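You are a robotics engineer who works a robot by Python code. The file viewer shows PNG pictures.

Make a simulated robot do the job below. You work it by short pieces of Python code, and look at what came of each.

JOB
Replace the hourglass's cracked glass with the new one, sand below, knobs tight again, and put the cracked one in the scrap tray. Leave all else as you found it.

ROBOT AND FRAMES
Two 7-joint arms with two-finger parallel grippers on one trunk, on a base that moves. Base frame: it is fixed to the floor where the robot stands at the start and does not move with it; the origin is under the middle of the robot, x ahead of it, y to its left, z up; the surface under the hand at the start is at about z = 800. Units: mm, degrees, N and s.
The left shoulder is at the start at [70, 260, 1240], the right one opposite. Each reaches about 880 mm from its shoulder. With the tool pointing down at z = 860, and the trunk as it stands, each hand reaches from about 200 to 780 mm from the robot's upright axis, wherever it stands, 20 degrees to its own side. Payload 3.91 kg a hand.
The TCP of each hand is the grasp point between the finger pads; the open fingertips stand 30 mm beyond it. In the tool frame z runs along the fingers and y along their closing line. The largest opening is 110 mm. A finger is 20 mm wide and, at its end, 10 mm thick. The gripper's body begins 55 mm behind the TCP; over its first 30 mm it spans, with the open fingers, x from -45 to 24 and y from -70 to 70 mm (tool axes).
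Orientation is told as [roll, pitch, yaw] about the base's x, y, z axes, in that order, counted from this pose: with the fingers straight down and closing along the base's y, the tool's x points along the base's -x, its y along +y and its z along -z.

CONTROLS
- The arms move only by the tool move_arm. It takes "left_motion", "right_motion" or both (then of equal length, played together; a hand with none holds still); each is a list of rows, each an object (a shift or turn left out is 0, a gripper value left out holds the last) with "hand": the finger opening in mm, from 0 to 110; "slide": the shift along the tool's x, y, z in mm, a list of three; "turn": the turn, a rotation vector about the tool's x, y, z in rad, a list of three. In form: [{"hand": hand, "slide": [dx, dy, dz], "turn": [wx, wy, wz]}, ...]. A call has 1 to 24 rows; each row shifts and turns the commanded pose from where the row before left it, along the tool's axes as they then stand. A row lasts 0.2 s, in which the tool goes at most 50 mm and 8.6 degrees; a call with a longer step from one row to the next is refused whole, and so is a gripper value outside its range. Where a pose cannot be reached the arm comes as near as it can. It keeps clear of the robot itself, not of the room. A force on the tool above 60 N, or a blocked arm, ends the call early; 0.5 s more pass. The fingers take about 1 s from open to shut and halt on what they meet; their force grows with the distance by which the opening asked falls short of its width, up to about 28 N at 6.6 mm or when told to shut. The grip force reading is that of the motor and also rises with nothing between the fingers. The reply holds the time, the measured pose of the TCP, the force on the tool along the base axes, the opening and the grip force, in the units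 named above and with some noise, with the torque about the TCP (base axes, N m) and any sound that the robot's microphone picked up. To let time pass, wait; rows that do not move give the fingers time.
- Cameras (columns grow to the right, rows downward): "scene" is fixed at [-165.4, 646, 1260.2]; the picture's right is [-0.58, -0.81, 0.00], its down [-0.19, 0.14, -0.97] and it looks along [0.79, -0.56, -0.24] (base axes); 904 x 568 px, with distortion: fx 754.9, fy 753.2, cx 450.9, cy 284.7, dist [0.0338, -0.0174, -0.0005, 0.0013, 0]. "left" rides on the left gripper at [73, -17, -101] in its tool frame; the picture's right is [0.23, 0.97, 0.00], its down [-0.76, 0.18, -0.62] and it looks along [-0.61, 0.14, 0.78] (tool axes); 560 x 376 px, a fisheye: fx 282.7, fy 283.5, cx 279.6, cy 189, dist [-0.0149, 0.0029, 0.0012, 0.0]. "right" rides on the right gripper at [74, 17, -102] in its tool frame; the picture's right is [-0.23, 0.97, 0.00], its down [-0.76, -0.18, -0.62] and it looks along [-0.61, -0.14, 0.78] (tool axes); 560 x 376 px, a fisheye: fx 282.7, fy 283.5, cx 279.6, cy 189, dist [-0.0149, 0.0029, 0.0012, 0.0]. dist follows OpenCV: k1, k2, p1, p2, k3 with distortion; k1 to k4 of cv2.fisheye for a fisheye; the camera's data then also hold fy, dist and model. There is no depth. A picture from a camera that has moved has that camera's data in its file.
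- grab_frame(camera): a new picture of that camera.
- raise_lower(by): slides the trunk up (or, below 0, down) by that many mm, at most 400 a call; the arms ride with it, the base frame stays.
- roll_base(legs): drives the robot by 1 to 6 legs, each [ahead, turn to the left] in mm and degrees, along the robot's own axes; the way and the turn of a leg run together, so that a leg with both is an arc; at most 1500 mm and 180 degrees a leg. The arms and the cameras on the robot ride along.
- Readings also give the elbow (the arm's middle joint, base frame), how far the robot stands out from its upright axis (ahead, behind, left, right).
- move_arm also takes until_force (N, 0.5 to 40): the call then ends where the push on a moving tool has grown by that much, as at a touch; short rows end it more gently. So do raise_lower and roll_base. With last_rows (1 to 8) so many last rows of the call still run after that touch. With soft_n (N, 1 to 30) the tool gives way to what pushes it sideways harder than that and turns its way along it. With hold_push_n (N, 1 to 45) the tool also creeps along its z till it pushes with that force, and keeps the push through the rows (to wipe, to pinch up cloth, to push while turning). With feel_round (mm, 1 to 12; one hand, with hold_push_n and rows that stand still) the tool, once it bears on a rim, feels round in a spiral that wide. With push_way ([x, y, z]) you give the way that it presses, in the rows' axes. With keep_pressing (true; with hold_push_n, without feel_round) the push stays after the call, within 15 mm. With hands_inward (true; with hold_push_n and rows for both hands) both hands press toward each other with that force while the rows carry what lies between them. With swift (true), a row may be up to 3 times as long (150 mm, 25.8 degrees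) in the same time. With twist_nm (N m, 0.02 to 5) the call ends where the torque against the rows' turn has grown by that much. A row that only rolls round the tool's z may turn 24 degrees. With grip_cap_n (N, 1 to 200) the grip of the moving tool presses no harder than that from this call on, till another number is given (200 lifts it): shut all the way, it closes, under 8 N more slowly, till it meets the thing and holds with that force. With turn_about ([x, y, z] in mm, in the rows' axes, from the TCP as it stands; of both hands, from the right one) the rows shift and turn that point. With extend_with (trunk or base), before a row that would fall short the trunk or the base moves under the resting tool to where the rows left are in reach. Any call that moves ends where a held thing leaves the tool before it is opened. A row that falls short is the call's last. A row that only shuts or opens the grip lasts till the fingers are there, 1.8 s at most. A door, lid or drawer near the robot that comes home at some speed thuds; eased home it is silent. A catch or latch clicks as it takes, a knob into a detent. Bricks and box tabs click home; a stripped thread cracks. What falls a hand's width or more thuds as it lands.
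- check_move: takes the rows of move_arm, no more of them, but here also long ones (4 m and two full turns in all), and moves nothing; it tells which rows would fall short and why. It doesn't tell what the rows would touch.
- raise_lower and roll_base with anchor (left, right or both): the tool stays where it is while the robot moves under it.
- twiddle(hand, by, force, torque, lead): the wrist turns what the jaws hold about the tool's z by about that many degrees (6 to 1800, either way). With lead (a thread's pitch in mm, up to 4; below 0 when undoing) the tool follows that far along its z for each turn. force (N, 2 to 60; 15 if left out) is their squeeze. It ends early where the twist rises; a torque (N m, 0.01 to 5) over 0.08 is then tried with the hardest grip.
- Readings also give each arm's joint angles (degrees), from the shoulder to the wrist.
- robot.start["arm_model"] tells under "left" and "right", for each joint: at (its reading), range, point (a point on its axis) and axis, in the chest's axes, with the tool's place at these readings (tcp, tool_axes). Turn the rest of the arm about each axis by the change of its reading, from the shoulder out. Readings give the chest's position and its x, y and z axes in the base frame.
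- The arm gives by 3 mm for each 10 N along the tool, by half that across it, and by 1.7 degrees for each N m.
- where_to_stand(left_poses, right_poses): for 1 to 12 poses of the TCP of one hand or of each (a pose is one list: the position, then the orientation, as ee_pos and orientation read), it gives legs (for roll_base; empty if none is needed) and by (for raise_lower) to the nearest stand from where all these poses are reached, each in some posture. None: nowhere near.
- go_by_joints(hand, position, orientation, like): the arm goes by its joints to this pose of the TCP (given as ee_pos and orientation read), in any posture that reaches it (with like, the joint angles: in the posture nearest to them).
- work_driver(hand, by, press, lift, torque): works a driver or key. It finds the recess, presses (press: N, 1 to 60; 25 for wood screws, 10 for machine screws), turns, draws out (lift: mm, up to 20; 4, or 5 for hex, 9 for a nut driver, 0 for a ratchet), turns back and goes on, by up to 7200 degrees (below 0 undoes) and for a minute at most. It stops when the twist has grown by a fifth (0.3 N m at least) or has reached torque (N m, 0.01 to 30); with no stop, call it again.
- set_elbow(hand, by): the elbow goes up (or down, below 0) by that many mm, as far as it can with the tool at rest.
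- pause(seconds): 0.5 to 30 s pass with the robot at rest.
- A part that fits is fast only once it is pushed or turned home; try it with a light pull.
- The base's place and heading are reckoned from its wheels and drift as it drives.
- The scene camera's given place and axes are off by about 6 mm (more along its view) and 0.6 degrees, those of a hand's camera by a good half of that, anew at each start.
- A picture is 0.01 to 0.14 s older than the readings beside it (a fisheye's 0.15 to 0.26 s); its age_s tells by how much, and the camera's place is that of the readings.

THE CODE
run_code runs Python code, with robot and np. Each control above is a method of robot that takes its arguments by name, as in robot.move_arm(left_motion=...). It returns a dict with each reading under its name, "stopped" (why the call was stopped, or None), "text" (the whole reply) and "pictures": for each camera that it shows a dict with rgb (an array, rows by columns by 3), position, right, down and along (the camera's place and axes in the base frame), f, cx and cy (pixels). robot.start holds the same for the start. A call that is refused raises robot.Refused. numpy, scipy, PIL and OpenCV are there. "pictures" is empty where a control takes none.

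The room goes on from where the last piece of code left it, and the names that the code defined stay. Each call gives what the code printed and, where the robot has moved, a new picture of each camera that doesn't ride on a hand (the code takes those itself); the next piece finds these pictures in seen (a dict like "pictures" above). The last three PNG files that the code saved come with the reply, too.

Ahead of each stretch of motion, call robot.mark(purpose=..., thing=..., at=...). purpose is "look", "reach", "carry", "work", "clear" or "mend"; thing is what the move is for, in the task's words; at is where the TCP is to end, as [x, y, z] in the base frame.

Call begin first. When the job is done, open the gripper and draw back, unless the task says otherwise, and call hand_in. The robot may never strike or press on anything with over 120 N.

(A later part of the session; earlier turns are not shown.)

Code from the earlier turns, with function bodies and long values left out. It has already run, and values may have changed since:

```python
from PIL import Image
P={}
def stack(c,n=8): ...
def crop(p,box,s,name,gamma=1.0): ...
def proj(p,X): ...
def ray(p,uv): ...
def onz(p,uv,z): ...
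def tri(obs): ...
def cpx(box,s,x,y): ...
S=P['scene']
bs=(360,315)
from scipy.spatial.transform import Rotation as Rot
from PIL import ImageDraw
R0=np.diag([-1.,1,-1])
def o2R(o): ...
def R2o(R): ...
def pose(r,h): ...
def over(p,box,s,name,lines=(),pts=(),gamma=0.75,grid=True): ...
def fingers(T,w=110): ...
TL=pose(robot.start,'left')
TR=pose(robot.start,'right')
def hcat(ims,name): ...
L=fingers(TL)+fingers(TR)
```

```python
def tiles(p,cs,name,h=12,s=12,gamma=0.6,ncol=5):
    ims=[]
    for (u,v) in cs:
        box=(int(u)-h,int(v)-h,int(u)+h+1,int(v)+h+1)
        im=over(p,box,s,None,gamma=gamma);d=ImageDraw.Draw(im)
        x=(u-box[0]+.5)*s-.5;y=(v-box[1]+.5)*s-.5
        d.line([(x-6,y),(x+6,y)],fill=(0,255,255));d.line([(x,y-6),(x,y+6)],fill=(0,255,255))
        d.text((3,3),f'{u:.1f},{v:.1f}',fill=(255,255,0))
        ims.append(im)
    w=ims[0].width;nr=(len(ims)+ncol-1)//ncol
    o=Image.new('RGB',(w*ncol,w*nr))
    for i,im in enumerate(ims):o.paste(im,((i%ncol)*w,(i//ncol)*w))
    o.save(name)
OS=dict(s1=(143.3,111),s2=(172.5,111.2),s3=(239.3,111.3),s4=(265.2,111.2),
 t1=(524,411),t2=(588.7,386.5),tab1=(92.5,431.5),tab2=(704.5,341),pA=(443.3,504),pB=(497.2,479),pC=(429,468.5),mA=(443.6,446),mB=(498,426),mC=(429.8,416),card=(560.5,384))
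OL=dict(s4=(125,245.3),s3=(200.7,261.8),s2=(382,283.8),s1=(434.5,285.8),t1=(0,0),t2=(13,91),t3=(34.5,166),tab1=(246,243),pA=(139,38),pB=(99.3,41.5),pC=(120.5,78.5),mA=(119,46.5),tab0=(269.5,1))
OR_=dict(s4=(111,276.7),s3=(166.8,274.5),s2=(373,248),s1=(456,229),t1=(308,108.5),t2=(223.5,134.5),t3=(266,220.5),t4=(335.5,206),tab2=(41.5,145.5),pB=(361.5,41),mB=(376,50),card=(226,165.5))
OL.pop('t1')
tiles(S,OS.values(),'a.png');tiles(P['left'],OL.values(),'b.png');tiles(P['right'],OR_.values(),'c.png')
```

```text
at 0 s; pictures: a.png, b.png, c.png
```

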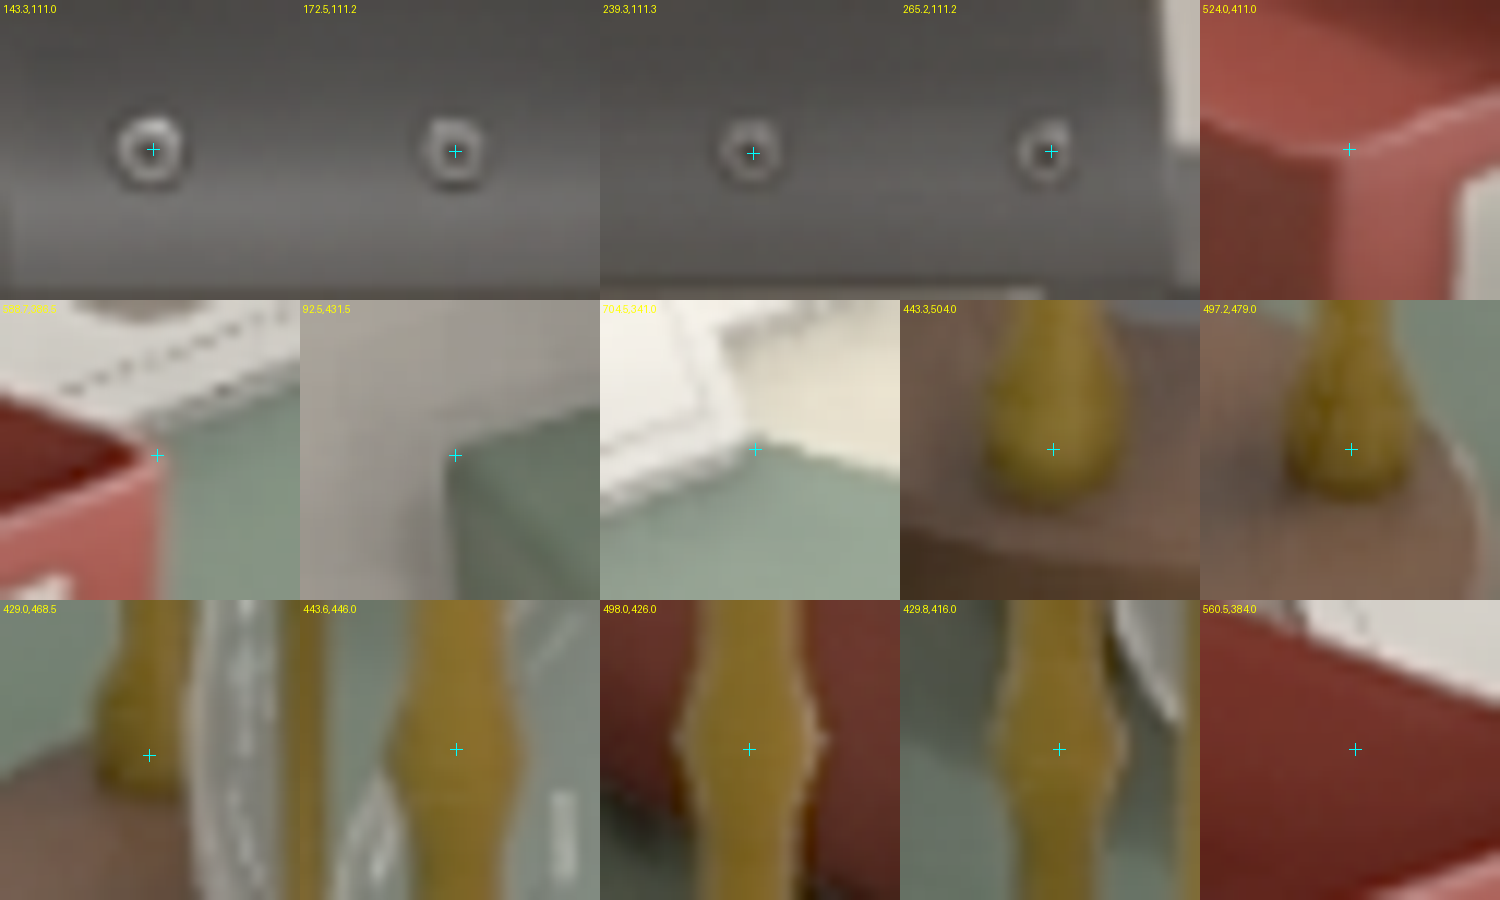

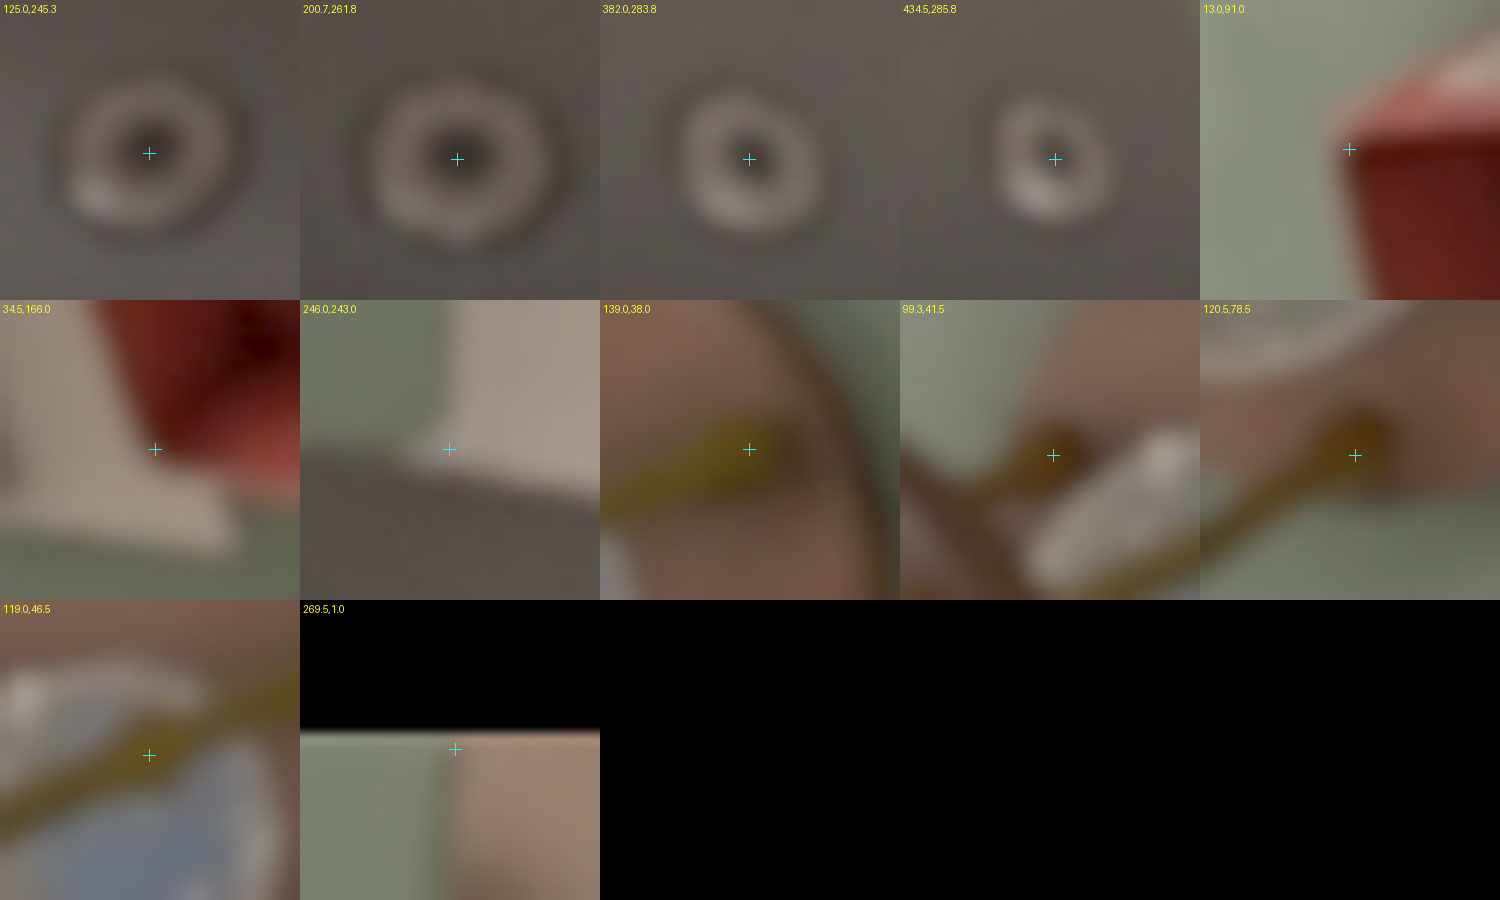

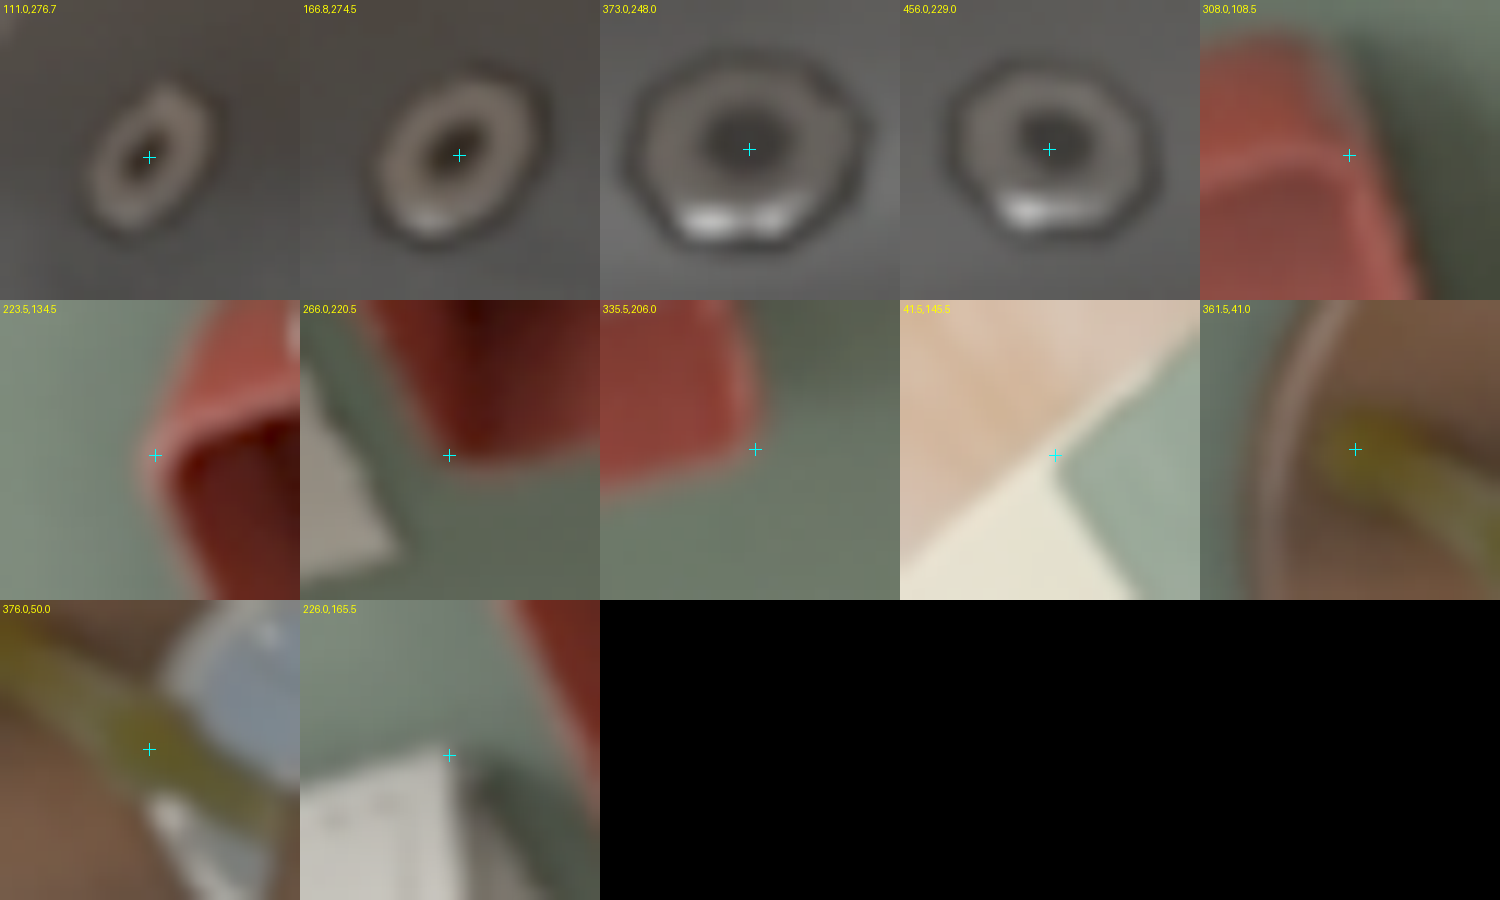

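```python
from scipy.optimize import least_squares
def fix(p,e):
    q=dict(p);C=np.stack([p['right'],p['down'],p['along']],1)
    u,_,vt=np.linalg.svd(C);C=u@vt
    q['position']=p['position']+C@np.array(e[:3]);C=C@Rot.from_rotvec(np.radians(e[3:])).as_matrix()
    q['right'],q['down'],q['along']=C.T;return q
# observations: (picture, cam name, point function, uv, sigma)
V=dict(es=np.zeros(6),el=np.zeros(6),er=np.zeros(6),scr=np.array([20.,52,28,-62]),fg=np.array([10.,55,30]),
  hg=np.array([494,172,49,126.6]),hz=np.array([820.,895,991,968]),t1=np.array([520,40,850.]),t2=np.array([520,-80,850.]),t3=np.array([720,-80,850.]),t4=np.array([720,40,850.]),
  tab1=np.array([900,450,800.]),ng=np.array([680,140.]),nz=np.array([875.,950]))
PRI=[('es',np.zeros(6),np.array([4,4,7,.4,.4,.4])),('el',np.zeros(6),np.array([2.5,2.5,3,.3,.3,.3])),('er',np.zeros(6),np.array([2.5,2.5,3,.3,.3,.3])),('fg',np.array([10,55,30.]),np.array([.7,.7,.7]))]
def post(v,n,z,key='hg'):
    cx,cy,R,ph=v[key];a=np.radians(ph+120*'ABC'.index(n));return np.array([cx+R*np.cos(a),cy+R*np.sin(a),z])
def tw(T,x): return T[0]+T[1]@np.array(x,float)
def screw(v,T,n):
    x,a,b,z=v['scr'];return tw(T,[x,dict(s1=a,s2=b,s3=-b,s4=-a)[n],z])
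OBS=[]
def add(p,c,f,uv,s=.5): OBS.append((p,c,f,np.array(uv,float),s))
PL,PR=P['left'],P['right']
for n,uv in dict(s1=(143.1,111.1),s2=(172.4,111.2),s3=(239.1,111.2),s4=(264.9,111.2)).items(): add(S,'es',lambda v,n=n:screw(v,TL,n),uv,.4)
for n,uv in dict(s1=(434.4,285.7),s2=(382.2,283.9),s3=(200.8,261.7),s4=(125.3,245.0)).items(): add(PL,'el',lambda v,n=n:screw(v,TL,n),uv,.5)
for n,uv in dict(s1=(456.2,228.8),s2=(372.9,247.8),s3=(166.6,274.4),s4=(110.9,276.6)).items(): add(PR,'er',lambda v,n=n:screw(v,TR,n),uv,.5)
def tip(v,T,sx,sy): return tw(T,[sx*v['fg'][0],sy*v['fg'][1],v['fg'][2]])
for p,c,T,box,off,sx,sy,xy in [(PL,'el',TL,(110,110),0,1,-1,(582,108)),(PL,'el',TL,(110,110),0,-1,-1,(572,338)),(PL,'el',TL,(350,150),720,1,1,(922,105)),(PL,'el',TL,(350,150),720,-1,1,(820,297)),
   (PR,'er',TR,(120,140),0,1,-1,(497,98)),(PR,'er',TR,(120,140),0,-1,-1,(598,315)),(PR,'er',TR,(370,95),720,1,1,(830,120)),(PR,'er',TR,(370,95),720,-1,1,(838,378))]:
    add(p,c,lambda v,T=T,sx=sx,sy=sy:tip(v,T,sx,sy),cpx(box,8,xy[0]-off,xy[1]),1.0)
for T,sy,d in[(TL,1,(-4,-38)),(TL,-1,(5,-33)),(TR,1,(3,-5)),(TR,-1,(4,-3))]:
    add(S,'es',lambda v,T=T,sy=sy:tw(T,[0,sy*60,v['fg'][2]]),proj(S,tw(T,[0,sy*60,30]))[0]+np.array(d)/8,.6)
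# knob shoulder centres
for n,s,l,r in [('A',(505,262),(503,386),(795,340)),('B',(841,166),(200,422),(402,415)),('C',(419,123),(405,753),(637,730))]:
    f=lambda v,n=n:post(v,n,v['hz'][2])
    add(S,'es',f,cpx((360,315),6,*s),.5);add(PL,'el',f,cpx((10,10),7,*l),.6);add(PR,'er',f,cpx((340,0),6,*r),.6)
for p,c,n,k,uv in[(S,'es','A',0,(443.3,502)),(S,'es','B',0,(497.2,477)),(S,'es','C',0,(429.4,466.5)),(S,'es','A',1,(443.6,446.3)),(S,'es','B',1,(498.1,425.4)),(S,'es','C',1,(429.6,415.3)),
   (PL,'el','A',0,(138.6,38.1)),(PL,'el','B',0,(99,41.8)),(PL,'el','C',0,(120.7,77.6)),(PL,'el','A',1,(119,46.5)),(PR,'er','B',0,(362.3,41.3)),(PR,'er','B',1,(376,50))]:
    add(p,c,lambda v,n=n,k=k:post(v,n,v['hz'][k]),uv,.6)
for p,c,n,uv in[(S,'es','t1',(523.3,411.5)),(S,'es','t2',(588.7,386.5)),(PL,'el','t2',(12.5,90)),(PL,'el','t3',(34.5,166.3)),(PR,'er','t1',(308,108.5)),(PR,'er','t2',(223.5,134.3)),(PR,'er','t3',(266,221)),(PR,'er','t4',(335.3,206)),(S,'es','tab1',(91.8,431.5)),(PL,'el','tab1',(245.3,243))]:
    add(p,c,lambda v,n=n:np.array([*v[n][:2],v['t1'][2] if n!='tab1' else v[n][2]]),uv,.9)
ng=lambda k:(lambda v:np.array([*v['ng'],v['nz'][k]]))
add(S,'es',ng(0),cpx((360,315),6,210,415));add(S,'es',ng(1),cpx((360,315),6,205,104))
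add(PL,'el',ng(0),cpx((10,10),7,605,1012),1);add(PR,'er',ng(0),cpx((340,0),6,280,1020),1.2)
def solve(show=True):
    keys=list(V);sz=[len(V[k]) for k in keys];x0=np.concatenate([V[k] for k in keys]).astype(float)
    un=lambda x:dict(zip(keys,np.split(x,np.cumsum(sz)[:-1])))
    def res(x):
        v=un(x);r=[];cache={}
        for p,c,f,uv,s in OBS:
            if id(p) not in cache: cache[id(p)]=fix(p,v[c])
            r.append((proj(cache[id(p)],f(v))[0]-uv)/s)
        for k,m,s in PRI:r.append((v[k]-m)/s)
        r.append((x-x0)*1e-3)
        return np.concatenate(r)
    o=least_squares(res,x0,loss='soft_l1',f_scale=2)
    V.update(un(o.x));sd=un(np.sqrt(np.diag(np.linalg.pinv(o.jac.T@o.jac))))
    if show:
        for k in keys:print(k,np.round(V[k],2).tolist(),np.round(sd[k],1).tolist())
        r=o.fun[:2*len(OBS)].reshape(-1,2);print('rms',np.sqrt((r**2).mean()),[(i,OBS[i][1],np.round(r[i],1).tolist()) for i in range(len(OBS)) if abs(r[i]).max()>2])
solve()
for n in 'ABC':print(n,post(V,n,0))
```

```text
es [-2.97, 3.72, 3.04, 0.14, 0.19, -0.26] [1.9, 1.8, 1.3, 0.1, 0.1, 0.1]
el [0.52, -4.05, -8.17, 0.03, -0.14, 0.06] [0.2, 0.6, 0.7, 0.1, 0.1, 0.1]
er [0.36, 1.01, -0.58, 0.01, -0.2, 0.03] [0.2, 0.6, 0.7, 0.2, 0.1, 0.1]
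scr [23.3, 45.84, 25.18, -64.1] [0.4, 0.2, 0.1, 0.8]
fg [9.65, 55.97, 30.02] [0.2, 0.3, 0.7]
hg [490.3, 170.42, 49.03, 126.29] [0.7, 0.5, 0.2, 0.3]
hz [823.29, 890.26, 991.71, 968.0] [1.1, 1.0, 0.9, 1000.0]
t1 [554.09, 16.02, 851.44] [1.9, 1.8, 1.8]
t2 [568.12, -124.79, 850.0] [1.7, 1.8, 1000.0]
t3 [776.01, -107.22, 850.0] [2.8, 2.3, 1000.0]
t4 [768.22, 36.14, 850.0] [3.3, 2.1, 1000.0]
tab1 [952.59, 478.47, 794.48] [8.4, 1.9, 4.8]
ng [684.73, 136.03] [2.5, 1.6]
nz [875.84, 951.28] [1.9, 1.6]
rms 0.5208625646542462 []
A [461.3 209.9   0. ]
B [470.6 125.5   0. ]
C [539.  175.8   0. ]
at 0 s; pictures: none, as the robot has not moved
```

```python
def circ(c,r,z,n=72):
    a=np.linspace(0,2*np.pi,n+1);return np.stack([c[0]+r*np.cos(a),c[1]+r*np.sin(a),np.full(n+1,float(z))],1)
Sf=fix(S,V['es']);Lf=fix(PL,V['el']);Rf=fix(PR,V['er'])
def axial(p,uv,c):
    d=ray(p,uv);o=p['position'];t=((np.array(c[:2])-o[:2])@d[:2])/(d[:2]@d[:2]);X=o+t*d
    n=np.array([d[1],-d[0]])/np.hypot(d[0],d[1])
    return round(float((X[:2]-np.array(c[:2]))@n),1),round(float(X[2]),1)
C0=V['hg'][:2]
q=lambda x,y:cpx((360,315),6,x,y)
for nm,c,pts in[('plate top',C0,[(262,275),(917,270)]),('plate bot',C0,[(266,345),(917,340)]),('base',C0,[(270,1040),(902,1040),(275,1095),(897,1095)]),
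  ('knobA',post(V,'A',0),[(441,262),(569,262),(445,340),(565,340),(505,210)]),('knobB',post(V,'B',0),[(781,166),(901,166),(785,235),(897,235),(840,115)]),
  ('old',C0,[(436,450),(738,450),(585,690),(438,930),(733,930),(688,1035)]),
  ('new',V['ng'],[(119,104),(291,104),(120,128),(80,210),(331,205),(90,610),(335,610),(126,712),(299,712),(130,692)])]:
    print(nm,[axial(Sf,q(*x),c) for x in pts])
def model(zt=976,zb=961,Rp=61.5):
    L=[circ(C0,Rp,zt),circ(C0,Rp,zb),circ(C0,Rp,815),circ(C0,Rp,800)]
    for n in 'ABC':
        c=post(V,n,0);L+=[circ(c,11,zt),circ(c,11,992),circ(c,1,1000)]
    L+=[circ(V['ng'],20.5,951),circ(V['ng'],20.5,800),circ(V['ng'],29,925),circ(V['ng'],29,826)]
    return L
over(Sf,(360,315,530,535),6,'a.png',model());over(Lf,(10,10,170,200),7,'b.png',model());over(Rf,(340,0,500,220),6,'c.png',model())
```

```text
plate top [(-61.1, 974.1), (61.6, 976.3)]
plate bot [(-60.5, 960.2), (62.0, 962.4)]
base [(-61.0, 816.7), (62.4, 818.3), (-60.1, 804.9), (61.6, 806.5)]
knobA [(-11.2, 991.7), (11.5, 991.8), (-10.5, 977.1), (10.9, 977.2), (0.1, 1001.4)]
knobB [(-11.4, 991.3), (11.2, 991.9), (-10.4, 977.6), (10.8, 978.2), (-0.5, 1001.7)]
old [(-28.5, 938.1), (28.8, 938.7), (0.1, 888.8), (-28.2, 838.6), (29.2, 839.3), (20.7, 816.5)]
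new [(-19.8, 951.8), (19.2, 951.0), (-19.6, 946.0), (-29.0, 926.8), (28.2, 926.8), (-28.5, 828.7), (28.5, 827.1), (-20.6, 802.7), (19.9, 801.4), (-19.6, 807.7)]
at 0 s; pictures: a.png, b.png, c.png
```

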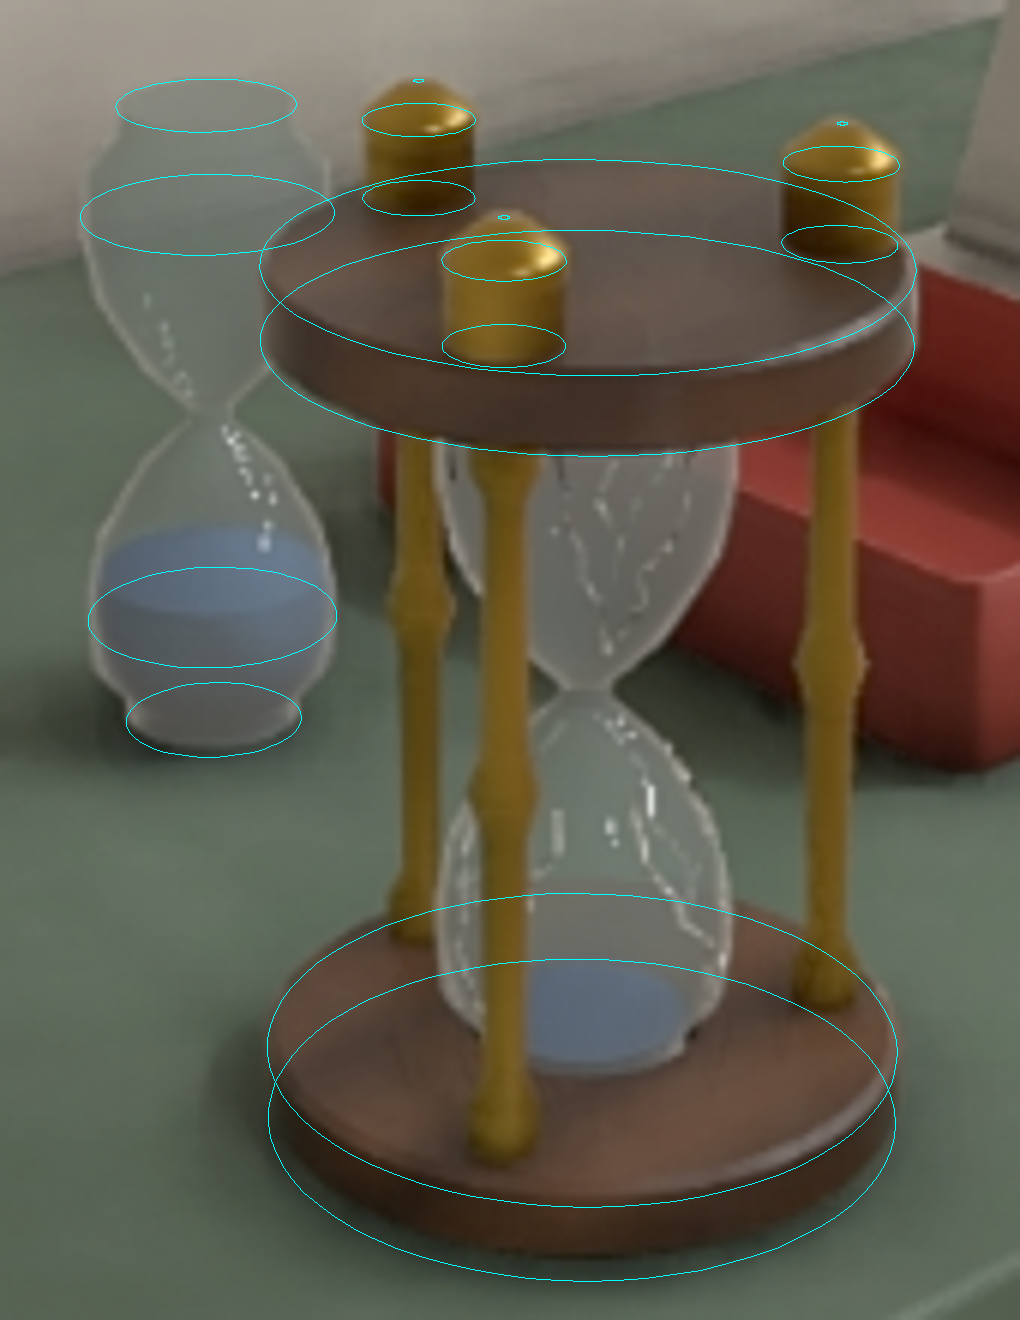

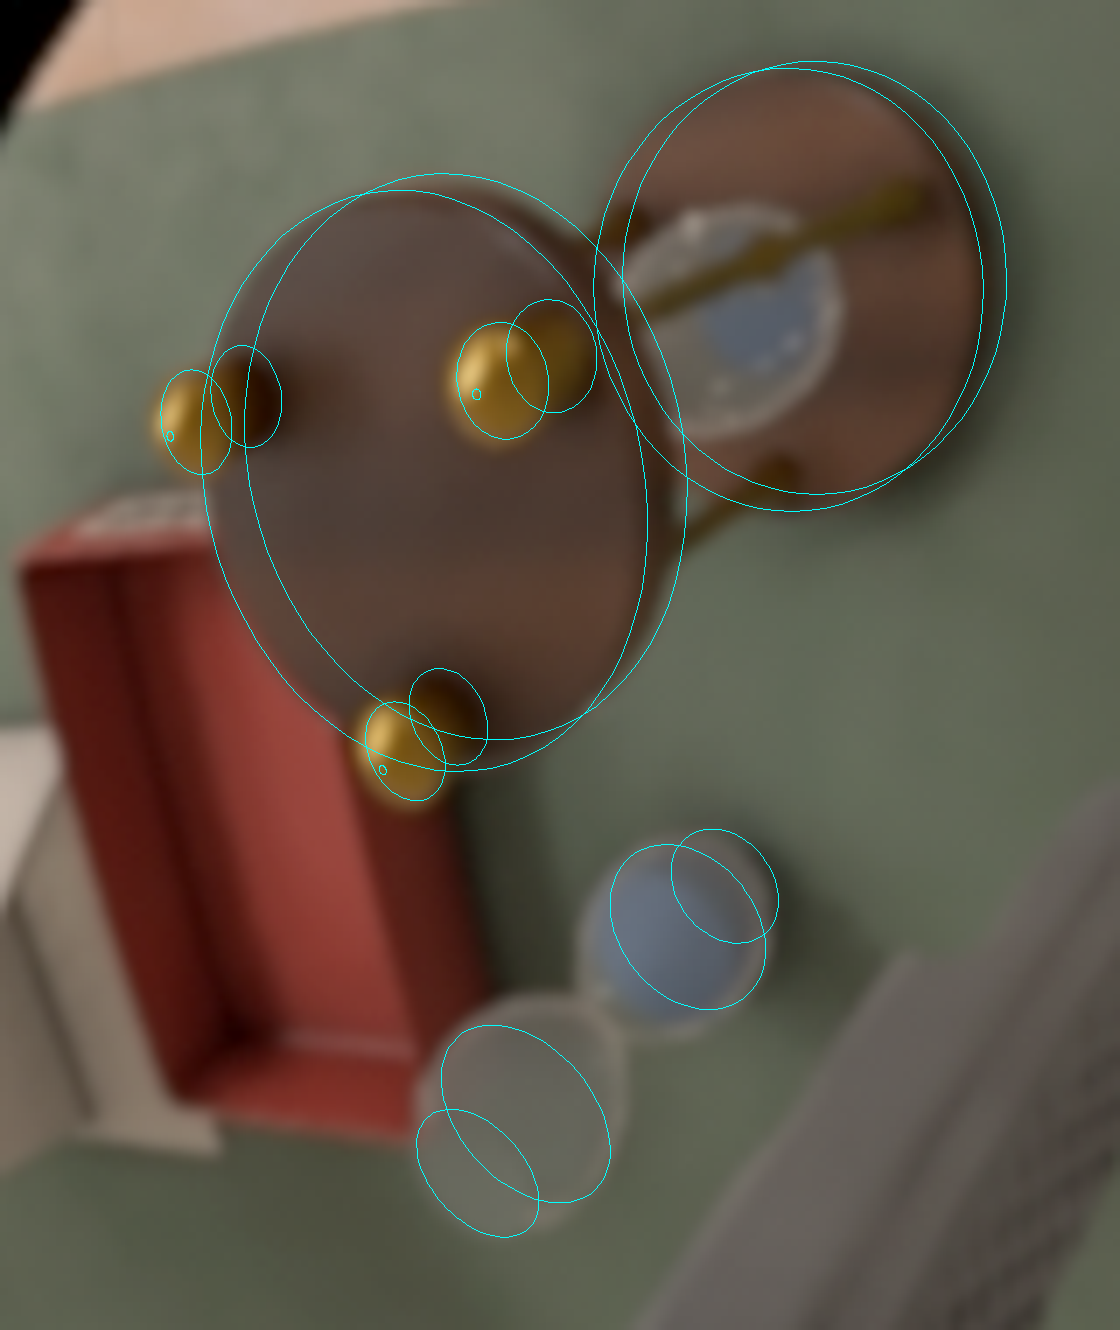

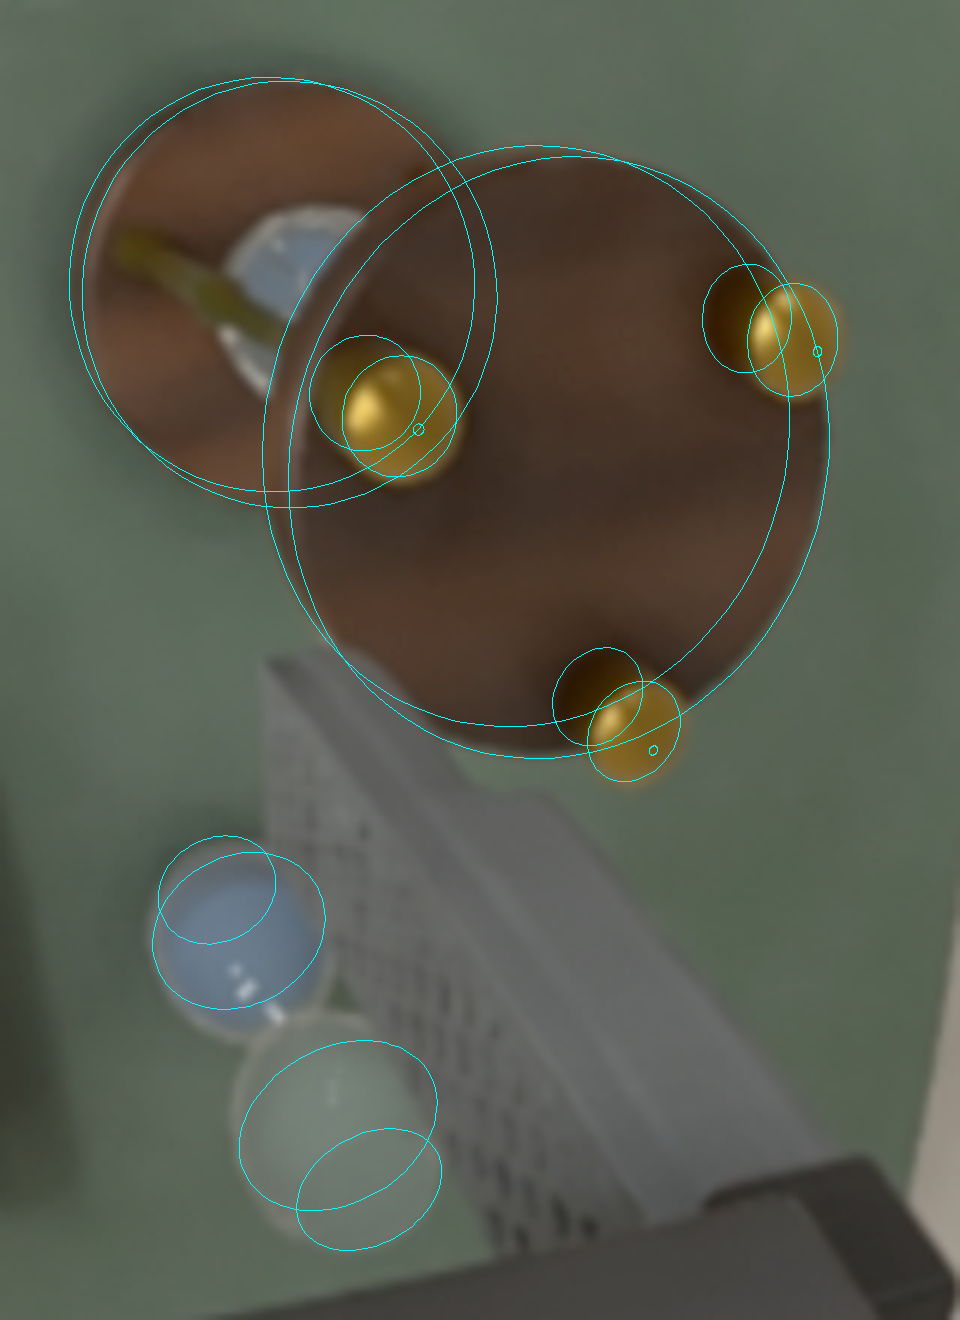

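```python
AM=robot.start['arm_model'];CH=np.array(robot.start['chest position'])
def fk(h,q,ch=None):
    ch=CH if ch is None else ch
    m=AM[h];R=np.eye(3);t=np.zeros(3);pts=[]
    for i in range(7):
        p=np.array(m['point'][i]);a=np.array(m['axis'][i]);a=a/np.linalg.norm(a)
        pts.append(R@p+t+ch)
        Ri=Rot.from_rotvec(a*np.radians(q[i]-m['at'][i])).as_matrix()
        t=t+R@(p-Ri@p);R=R@Ri
    return R@np.array(m['tcp'])+t+ch,R@np.array(m['tool_axes']).T,np.array(pts)
def ik(h,t,R,n=40,ch=None,seed=0):
    rg=np.array(AM[h]['range']);rs=np.random.RandomState(seed);out=[]
    def res(q):
        a,b,_=fk(h,q,ch);return np.concatenate([a-t,200*Rot.from_matrix(b@R.T).as_rotvec()])
    for i in range(n):
        o=least_squares(res,rs.uniform(rg[:,0],rg[:,1]),bounds=(rg[:,0],rg[:,1]),max_nfev=60)
        if o.cost<1: out.append((np.minimum(o.x-rg[:,0],rg[:,1]-o.x).min(),o.x))
    out.sort(key=lambda a:-a[0]);return out
def side(az,sg):  # fingers horizontal pointing along az; tool y = sg*up
    z=np.array([np.cos(np.radians(az)),np.sin(np.radians(az)),0]);y=np.array([0,0,sg*1.]);return np.stack([np.cross(y,z),y,z],1)
def down(yaw): return o2R([0,0,yaw])
import time;t0=time.time()
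for h,az in[('right',6.3),('left',246.3),('left',6.3),('right',126.3)]:
  for sg in(1,-1):
    R=side(az,sg);t=np.array([*C0,969.5])-R[:,2]*66
    o=ik(h,t,R,14);print(h,az,sg,'x',R[:,0],len(o))
    for m,q in o[:3]:print('   ',round(m),q.round(),fk(h,q)[2][[3,4,5]].round().tolist())
print(time.time()-t0)
```

```text
right 6.3 1 x [-0.1  1.   0. ] 1
    0 [  4. -23. -75.  89.  71.  -6.  69.] [[104.0, -83.0, 904.0], [159.0, 137.0, 962.0], [236.0, 142.0, 969.0]]
right 6.3 -1 x [ 0.1 -1.   0. ] 5
    1 [  12.  -22.  -83.   86.   81.  -13. -107.] [[143.0, -90.0, 907.0], [160.0, 139.0, 953.0], [236.0, 142.0, 969.0]]
    1 [  11.  -22.  -83.   86.   80.  -12. -107.] [[140.0, -90.0, 906.0], [160.0, 139.0, 954.0], [236.0, 142.0, 969.0]]
    1 [   9.  -22.  -80.   87.   77.  -10. -109.] [[128.0, -88.0, 905.0], [159.0, 138.0, 957.0], [236.0, 142.0, 969.0]]
left 246.3 1 x [ 0.9 -0.4  0. ] 6
    28 [  70.   43. -110.   67.   21.   87.  -15.] [[347.0, 496.0, 1129.0], [527.0, 439.0, 990.0], [593.0, 405.0, 970.0]]
    26 [  73.   39. -102.   62.  -46.   89.  -71.] [[368.0, 476.0, 1144.0], [571.0, 417.0, 1043.0], [593.0, 405.0, 970.0]]
    24 [  75.   36. -104.   58.  -58.   91.  -84.] [[381.0, 459.0, 1147.0], [585.0, 406.0, 1047.0], [593.0, 405.0, 970.0]]
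left 246.3 -1 x [-0.9  0.4  0. ] 6
    17 [  61.   37. -102.   54.   67.   95. -151.] [[347.0, 463.0, 1075.0], [529.0, 426.0, 932.0], [593.0, 405.0, 969.0]]
    10 [  64.   39. -108.   58.   57.   91. -162.] [[348.0, 475.0, 1094.0], [525.0, 433.0, 946.0], [593.0, 405.0, 969.0]]
    7 [  65.   39. -109.   59.   55.   90. -165.] [[348.0, 477.0, 1098.0], [524.0, 435.0, 949.0], [593.0, 405.0, 969.0]]
left 6.3 1 x [-0.1  1.   0. ] 8
    11 [ -21.   -4.  -32.  133.   36.  -14. -117.] [[-39.0, 219.0, 878.0], [162.0, 126.0, 953.0], [236.0, 142.0, 970.0]]
    11 [ -20.   -3.  -34.  133.   38.  -14. -117.] [[-34.0, 227.0, 875.0], [162.0, 126.0, 953.0], [236.0, 142.0, 970.0]]
    11 [  -7.   11.  -56.  133.   67.  -14. -117.] [[44.0, 307.0, 863.0], [162.0, 126.0, 953.0], [236.0, 142.0, 970.0]]
left 6.3 -1 x [ 0.1 -1.   0. ] 3
    11 [-19.  -2. -35. 133.  40. -14.  63.] [[-31.0, 232.0, 874.0], [162.0, 125.0, 953.0], [236.0, 142.0, 970.0]]
    8 [ -1.  14. -64. 133.  76. -14.  63.] [[77.0, 325.0, 865.0], [162.0, 126.0, 953.0], [236.0, 142.0, 969.0]]
    1 [-28. -22. -13. 133.   7. -14.  63.] [[-69.0, 114.0, 918.0], [162.0, 126.0, 953.0], [236.0, 142.0, 969.0]]
right 126.3 1 x [-0.8 -0.6  0. ] 10
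    19 [  70.   -4. -101.   36.  -19.   84.  139.] [[421.0, -201.0, 1106.0], [600.0, -77.0, 1020.0], [642.0, -36.0, 969.0]]
    3 [  64.   -8. -107.   24.   40.   90. -169.] [[397.0, -175.0, 1066.0], [580.0, -80.0, 954.0], [642.0, -36.0, 970.0]]
    3 [  64.   -8. -107.   25.   39.   90. -169.] [[398.0, -177.0, 1067.0], [581.0, -81.0, 955.0], [642.0, -36.0, 970.0]]
right 126.3 -1 x [0.8 0.6 0. ] 8
    20 [  69.   -3. -104.   38.   -2.   83.  -26.] [[420.0, -211.0, 1099.0], [592.0, -85.0, 1004.0], [642.0, -36.0, 970.0]]
    20 [  70.   -3. -103.   38.   -8.   83.  -31.] [[420.0, -209.0, 1102.0], [595.0, -83.0, 1009.0], [642.0, -36.0, 970.0]]
    14 [  71.   -9. -101.   26.  -38.   89.  -58.] [[417.0, -167.0, 1116.0], [610.0, -61.0, 1036.0], [642.0, -36.0, 970.0]]
30.53541851043701
at 0 s; pictures: none, as the robot has not moved
```

```python
def ik1(h,t,R,q0,ch=None,w=0.02):
    rg=np.array(AM[h]['range']);q0=np.clip(q0,rg[:,0]+.01,rg[:,1]-.01)
    def res(q):
        a,b,_=fk(h,q,ch);return np.concatenate([a-t,200*Rot.from_matrix(b@R.T).as_rotvec(),w*(q-q0)])
    o=least_squares(res,q0,bounds=(rg[:,0],rg[:,1]));return o.x,np.linalg.norm(o.fun[:6])
qR=np.array(robot.start['right_joint angles']);qL=np.array(robot.start['left_joint angles'])
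for nm,t in[('A',[461,210,1010]),('B',[471,125,1010]),('C',[539,176,1010]),('old',[490,170,960]),('oldup',[490,170,1140]),('new',[685,136,948]),('newup',[685,136,1130]),('tray',[660,-45,950]),('park',[470,0,835])]:
    q,e=ik1('right',np.array(t,float),down(60),qR+[0,0,0,0,0,0,60]);print(nm,q.round(),round(e,1),fk('right',q)[2][3].round())
for nm,t in[('new',[685,136,948]),('newup',[685,136,1130])]:
    print(robot.where_to_stand(right_poses=[t+[0,0,60]])['text'])
for uv in[(41.5,145.5),(200,44),(330,1),(130,79)]:print(onz(Rf,uv,802))
for uv in[(226,165.3),(261,229)]:print('card',onz(Rf,uv,805))
```

```text
A [ 126.  -23. -143.   82.    7.   39. -172.] 129.6 [ 361.  -94. 1418.]
B [ 131.  -23. -147.   90.    5.   37. -172.] 113.9 [ 345.  -95. 1444.]
C [ 121.  -23. -147.   71.    6.   47. -172.] 131.7 [ 376.  -95. 1394.]
old [ 120.  -23. -147.   82.    4.   36. -172.] 135.9 [ 378.  -95. 1390.]
oldup [ 135.  -23. -147.   70.   20.   62. -172.] 81.7 [ 329.  -95. 1463.]
new [ 112.  -23. -147.   63.  -13.   32. -172.] 197.9 [ 397.  -95. 1342.]
newup [  97.  -23. -147.    2.   70.  110. -143.] 109.2 [ 412.  -95. 1254.]
tray [ 121.  -21. -147.   98.  -36.   -2. -172.] 207.4 [ 382. -108. 1393.]
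park [ 104.  -23. -140.  114.  -49.  -24. -172.] 136.4 [ 406.  -93. 1299.]
legs: [[0.0, 45.0], [212.1, 0.0], [0.0, -45.0]]
by: 0.0
legs: [[0.0, 45.0], [212.1, 0.0], [0.0, -45.0]]
by: 0.0
[ 475.  -605.7  802. ]
[ 418.8 -127.4  802. ]
[399.9  88.9 802. ]
[ 431.7 -275.3  802. ]
card [ 655.3 -159.   805. ]
card [ 843.9 -140.   805. ]
at 0 s; pictures: scene
```

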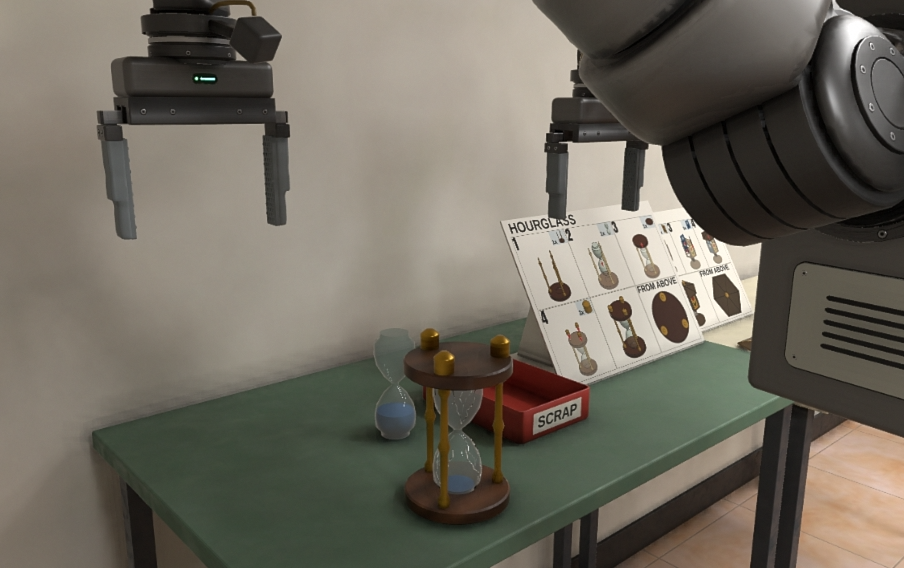

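```python
TG=[('A',[461,210,1010]),('B',[471,125,1010]),('C',[539,176,1010]),('old',[490,170,960]),('oldup',[490,170,1140]),('new',[685,136,948]),('newup',[640,150,1130]),('tray',[620,-25,950]),('park',[500,330,835])]
for nm,t in TG:
    o=ik('left',np.array(t,float),down(0),12);print(nm,len(o))
    for m,q in o[:1]+[x for x in o if x[1][1]>90][:1]:print('   ',round(m),q.round(),fk('left',q)[2][[3,4]].round().tolist())
```

```text
A 0
B 2
    1 [ 124.    8. -136.  114.  -41.   17. -171.] [[395.0, 293.0, 1432.0], [449.0, 129.0, 1274.0]]
C 2
    1 [ 100.   23. -100.   96.  -83.    9.  163.] [[425.0, 382.0, 1299.0], [527.0, 173.0, 1277.0]]
old 2
    0 [ 93.  25. -97. 107. -84.   1. 172.] [[426.0, 394.0, 1252.0], [489.0, 170.0, 1228.0]]
oldup 1
    0 [ 120.   24. -102.  107.  -83.   26.  172.] [[384.0, 387.0, 1412.0], [456.0, 165.0, 1400.0]]
new 4
    8 [  91.  -10. -130.   19.  -76.   38.  124.] [[439.0, 172.0, 1226.0], [659.0, 97.0, 1199.0]]
newup 1
    0 [ 115.    4. -118.   55.  -84.   35.  136.] [[420.0, 260.0, 1385.0], [608.0, 119.0, 1383.0]]
tray 2
    0 [  53.  -20.  -29.   57.   31. -115.    5.] [[367.0, 116.0, 1052.0], [550.0, -19.0, 1108.0]]
park 1
    3 [ 70.  44. -86.  94. -81. -15. 139.] [[348.0, 501.0, 1142.0], [515.0, 343.0, 1100.0]]
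at 0 s; pictures: none, as the robot has not moved
```

```python
def fkf(h,q):
    m=AMN[h];R=np.eye(3);t=np.zeros(3);pts=[]
    for i in range(7):
        p=m['p'][i];K=m['K'][i];th=np.radians(q[i]-m['at'][i])
        pts.append(R@p+t);Ri=np.eye(3)+np.sin(th)*K+(1-np.cos(th))*m['K2'][i]
        t=t+R@(p-Ri@p);R=R@Ri
    return R@m['tcp']+t,R@m['ta'],np.array(pts)
AMN={}
for h in AM:
    m=AM[h];ax=[np.array(a)/np.linalg.norm(a) for a in m['axis']]
    K=[np.array([[0,-a[2],a[1]],[a[2],0,-a[0]],[-a[1],a[0],0]]) for a in ax]
    AMN[h]=dict(p=np.array(m['point']),K=K,K2=[k@k for k in K],at=m['at'],tcp=np.array(m['tcp']),ta=np.array(m['tool_axes']).T)
def fk(h,q,ch=None):
    ch=CH if ch is None else ch
    a,b,c=fkf(h,q);return a+ch,b,c+ch
def ikz(h,t,z,n=10,ch=None):
    rg=np.array(AM[h]['range'])[:6];rs=np.random.RandomState(0);out=[];mid=rg.mean(1);hw=(rg[:,1]-rg[:,0])/2
    def res(q):
        a,b,_=fk(h,[*q,0],ch);return np.concatenate([a-t,200*(b[:,2]-z),1.5*((q-mid)/hw)**4])
    for i in range(n):
        o=least_squares(res,rs.uniform(rg[:,0],rg[:,1]),bounds=(rg[:,0],rg[:,1]),max_nfev=60)
        if np.linalg.norm(o.fun[:6])<1: out.append((np.minimum(o.x-rg[:,0],rg[:,1]-o.x).min(),np.array([*o.x,0])))
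    out.sort(key=lambda a:-a[0]);u=[]
    for m,q in out:
        if all(abs(q-b).max()>10 for a,b in u):u.append((m,q))
    return u
for nm,t in TG:
    o=ikz('left',np.array(t,float),np.array([0,0,-1.]),14);print(nm,len(o))
    for m,q in o[:4]:print('   ',round(m),q.round(),fk('left',q)[2][3].round().tolist(),'yaw@j7=0',R2o(fk('left',q)[1])[2].round())
```

```text
A 1
    20 [ 115.   28. -120.  120.  -64.   10.    0.] [391.0, 417.0, 1370.0] yaw@j7=0 -178.0
B 1
    22 [ 113.   15. -118.  113.  -62.   13.    0.] [417.0, 336.0, 1374.0] yaw@j7=0 175.0
C 1
    20 [ 112.   19. -121.   99.  -64.   17.    0.] [415.0, 363.0, 1362.0] yaw@j7=0 -168.0
old 1
    21 [ 106.   21. -119.  109.  -63.    7.    0.] [422.0, 373.0, 1326.0] yaw@j7=0 -176.0
oldup 1
    20 [ 131.   21. -120.  109.  -64.   31.    0.] [355.0, 369.0, 1466.0] yaw@j7=0 -176.0
new 4
    13 [  96.   -6. -134.   35.  -65.   39.    0.] [445.0, 202.0, 1255.0] yaw@j7=0 -138.0
    8 [ 73.  -5.   2.  18. -76. -94.   0.] [440.0, 230.0, 1160.0] yaw@j7=0 -80.0
    7 [ 94. -16. 131.  29.  71.  36.   0.] [441.0, 180.0, 1241.0] yaw@j7=0 107.0
    3 [  56.   -9.  -14.   55.   18. -112.    0.] [395.0, 198.0, 1054.0] yaw@j7=0 2.0
newup 2
    15 [ 121.    3. -132.   63.  -68.   45.    0.] [407.0, 255.0, 1414.0] yaw@j7=0 -147.0
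    1 [123. -22. 143.  62.  70.  44.   0.] [385.0, 139.0, 1411.0] yaw@j7=0 124.0
tray 4
    4 [  98.  -19. -129.   42.  -65.   35.    0.] [420.0, 117.0, 1267.0] yaw@j7=0 -157.0
    1 [ 75. -20.  -7.  14. -83. -88.   0.] [421.0, 131.0, 1175.0] yaw@j7=0 -103.0
    0 [  53.  -20.  -27.   58.   25. -115.    0.] [364.0, 116.0, 1048.0] yaw@j7=0 -10.0
    0 [ 86. -23. 137.   3.  81.  48.   0.] [424.0, 133.0, 1193.0] yaw@j7=0 75.0
park 2
    20 [  86.   42. -114.   97.  -64.   -6.    0.] [369.0, 493.0, 1207.0] yaw@j7=0 -145.0
    5 [ 96. -18. 133.  99.  48.  -0.   0.] [437.0, 166.0, 1257.0] yaw@j7=0 169.0
at 0 s; pictures: none, as the robot has not moved
```

```python
def ikb(h,t,R,q0,ch=None):
    rg=np.array(AM[h]['range']);mid=rg.mean(1);hw=(rg[:,1]-rg[:,0])/2
    def res(q):
        a,b,_=fk(h,q,ch);return np.concatenate([a-t,200*Rot.from_matrix(b@R.T).as_rotvec(),1.0*((q-mid)/hw)**4])
    o=least_squares(res,np.clip(q0,rg[:,0]+.1,rg[:,1]-.1),bounds=(rg[:,0],rg[:,1]));return o.x,np.linalg.norm(o.fun[:6])
AZ=113.
RH=side(AZ,1);gap=np.radians(V['hg'][3]+180)
G=np.array([*(C0+49*np.array([np.cos(gap),np.sin(gap)])),969.7])-RH[:,2]*15
print('grasp',G,R2o(RH),'tip radius',np.hypot(*((G+30*RH[:,2])[:2]-C0)))
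for nm,t in[('grasp',G),('pre',G-55*RH[:,2]),('hi',G-90*RH[:,2]+[0,0,90]),('lift',G+[0,0,45]),('away',G+[-70,-230,45])]:
    q,e=ikb('right',t,RH,np.array([70,-4,-101,36,-19,84,139.]));print(nm,t,q.round(),round(e,1),fk('right',q)[2][[3,4,5]].round().tolist())
    if nm=='hi':qR1=q;tR1=t
for s in np.linspace(0,1,9):
    a,b,c=fk('right',qR+(qR1-qR)*s);print(a,b[:,2]*10)
tL1=np.array([461,215,1110.])
for yaw in(-10,-45,-90,45,90):
    qL1,e=ikb('left',tL1,down(yaw),np.array([115,28,-120,120,-64,10,130*np.sign(-yaw)]));print(yaw,qL1.round(),e)
qL1,e=ikb('left',tL1,down(-45),np.array([115,28,-120,120,-64,10,130]))
for s in np.linspace(0,1,9):
    a,b,c=fk('left',qL+(qL1-qL)*s);print(a,b[:,2]*10,c[3])
```

```text
grasp [525.2 117.1 969.7] [90.  0. 23.] tip radius 34.57416876241294
grasp [525.2 117.1 969.7] [ 62.   4. -74.  52. -48.  55. 119.] 0.0 [[409.0, -255.0, 1069.0], [588.0, -111.0, 1025.0], [599.0, -58.0, 970.0]]
pre [546.7  66.5 969.7] [ 65.   8. -78.  49. -49.  63. 117.] 0.0 [[416.0, -280.0, 1084.0], [606.0, -153.0, 1031.0], [621.0, -108.0, 970.0]]
hi [ 560.3   34.3 1059.7] [ 69.  15. -69.  61. -53.  58. 126.] 0.0 [[422.0, -326.0, 1115.0], [615.0, -193.0, 1113.0], [635.0, -141.0, 1060.0]]
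lift [ 525.2  117.1 1014.7] [ 63.   6. -68.  59. -50.  50. 124.] 0.0 [[413.0, -271.0, 1076.0], [589.0, -117.0, 1064.0], [599.0, -58.0, 1015.0]]
away [ 455.2 -112.9 1014.7] [ 54.  41. -62.  92. -51.  56. 127.] 0.0 [[324.0, -484.0, 1069.0], [511.0, -343.0, 1066.0], [529.0, -288.0, 1015.0]]
[ 456.7   -1.6 1158.9] [  0.   0. -10.]
[ 452.7   26.4 1146.6] [-1.6  1.5 -9.8]
[ 453.4   49.4 1139.2] [-3.  3. -9.]
[ 459.7   66.2 1134.4] [-4.2  4.4 -7.9]
[ 472.3   75.9 1129.4] [-5.   5.8 -6.5]
[ 490.4   77.9 1121.6] [-5.3  6.9 -4.9]
[ 512.7   71.6 1108.6] [-5.3  7.9 -3.2]
[ 536.9   57.  1088.3] [-4.8  8.7 -1.5]
[ 560.3   34.3 1059.7] [-3.9  9.2  0. ]
-10 [ 128.   29. -118.  119.  -67.   25.  167.] 0.0079357656636419
-45 [ 129.   29. -120.  119.  -66.   25.  132.] 0.002309831785252497
-90 [ 129.   29. -120.  119.  -65.   25.   87.] 0.0017023840221645937
45 [ 130.   28. -121.  119.  -65.   25. -138.] 0.0025869421272207947
90 [ 129.   29. -120.  119.  -65.   25.  -93.] 0.001691835867582878
[ 446.7  457.2 1183.8] [  0.   0. -10.] [ 204.7  513.  1489.5]
[ 392.7  531.1 1168.6] [ 1.1 -1.5 -9.8] [ 113.7  577.1 1445.5]
[ 365.3  539.5 1112.9] [ 1.8 -3.5 -9.2] [  67.   620.3 1363.2]
[ 377.2  488.5 1057.1] [ 1.9 -5.5 -8.2] [  77.9  639.5 1274.5]
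[ 409.3  399.4 1030.7] [ 1.1 -6.8 -7.2] [ 139.2  633.9 1212.8]
[ 434.5  302.4 1035.3] [-0.4 -7.1 -7.1] [ 226.9  605.2 1201.6]
[ 443.   227.6 1053.7] [-1.5 -5.9 -7.9] [ 308.3  556.9 1246.9]
[ 446.7  196.3 1074.7] [-1.5 -3.4 -9.3] [ 354.3  493.5 1336.1]
[ 461.  215. 1110.] [ -0.  -0. -10.] [ 347.4  420.1 1444. ]
at 0 s; pictures: none, as the robot has not moved
```

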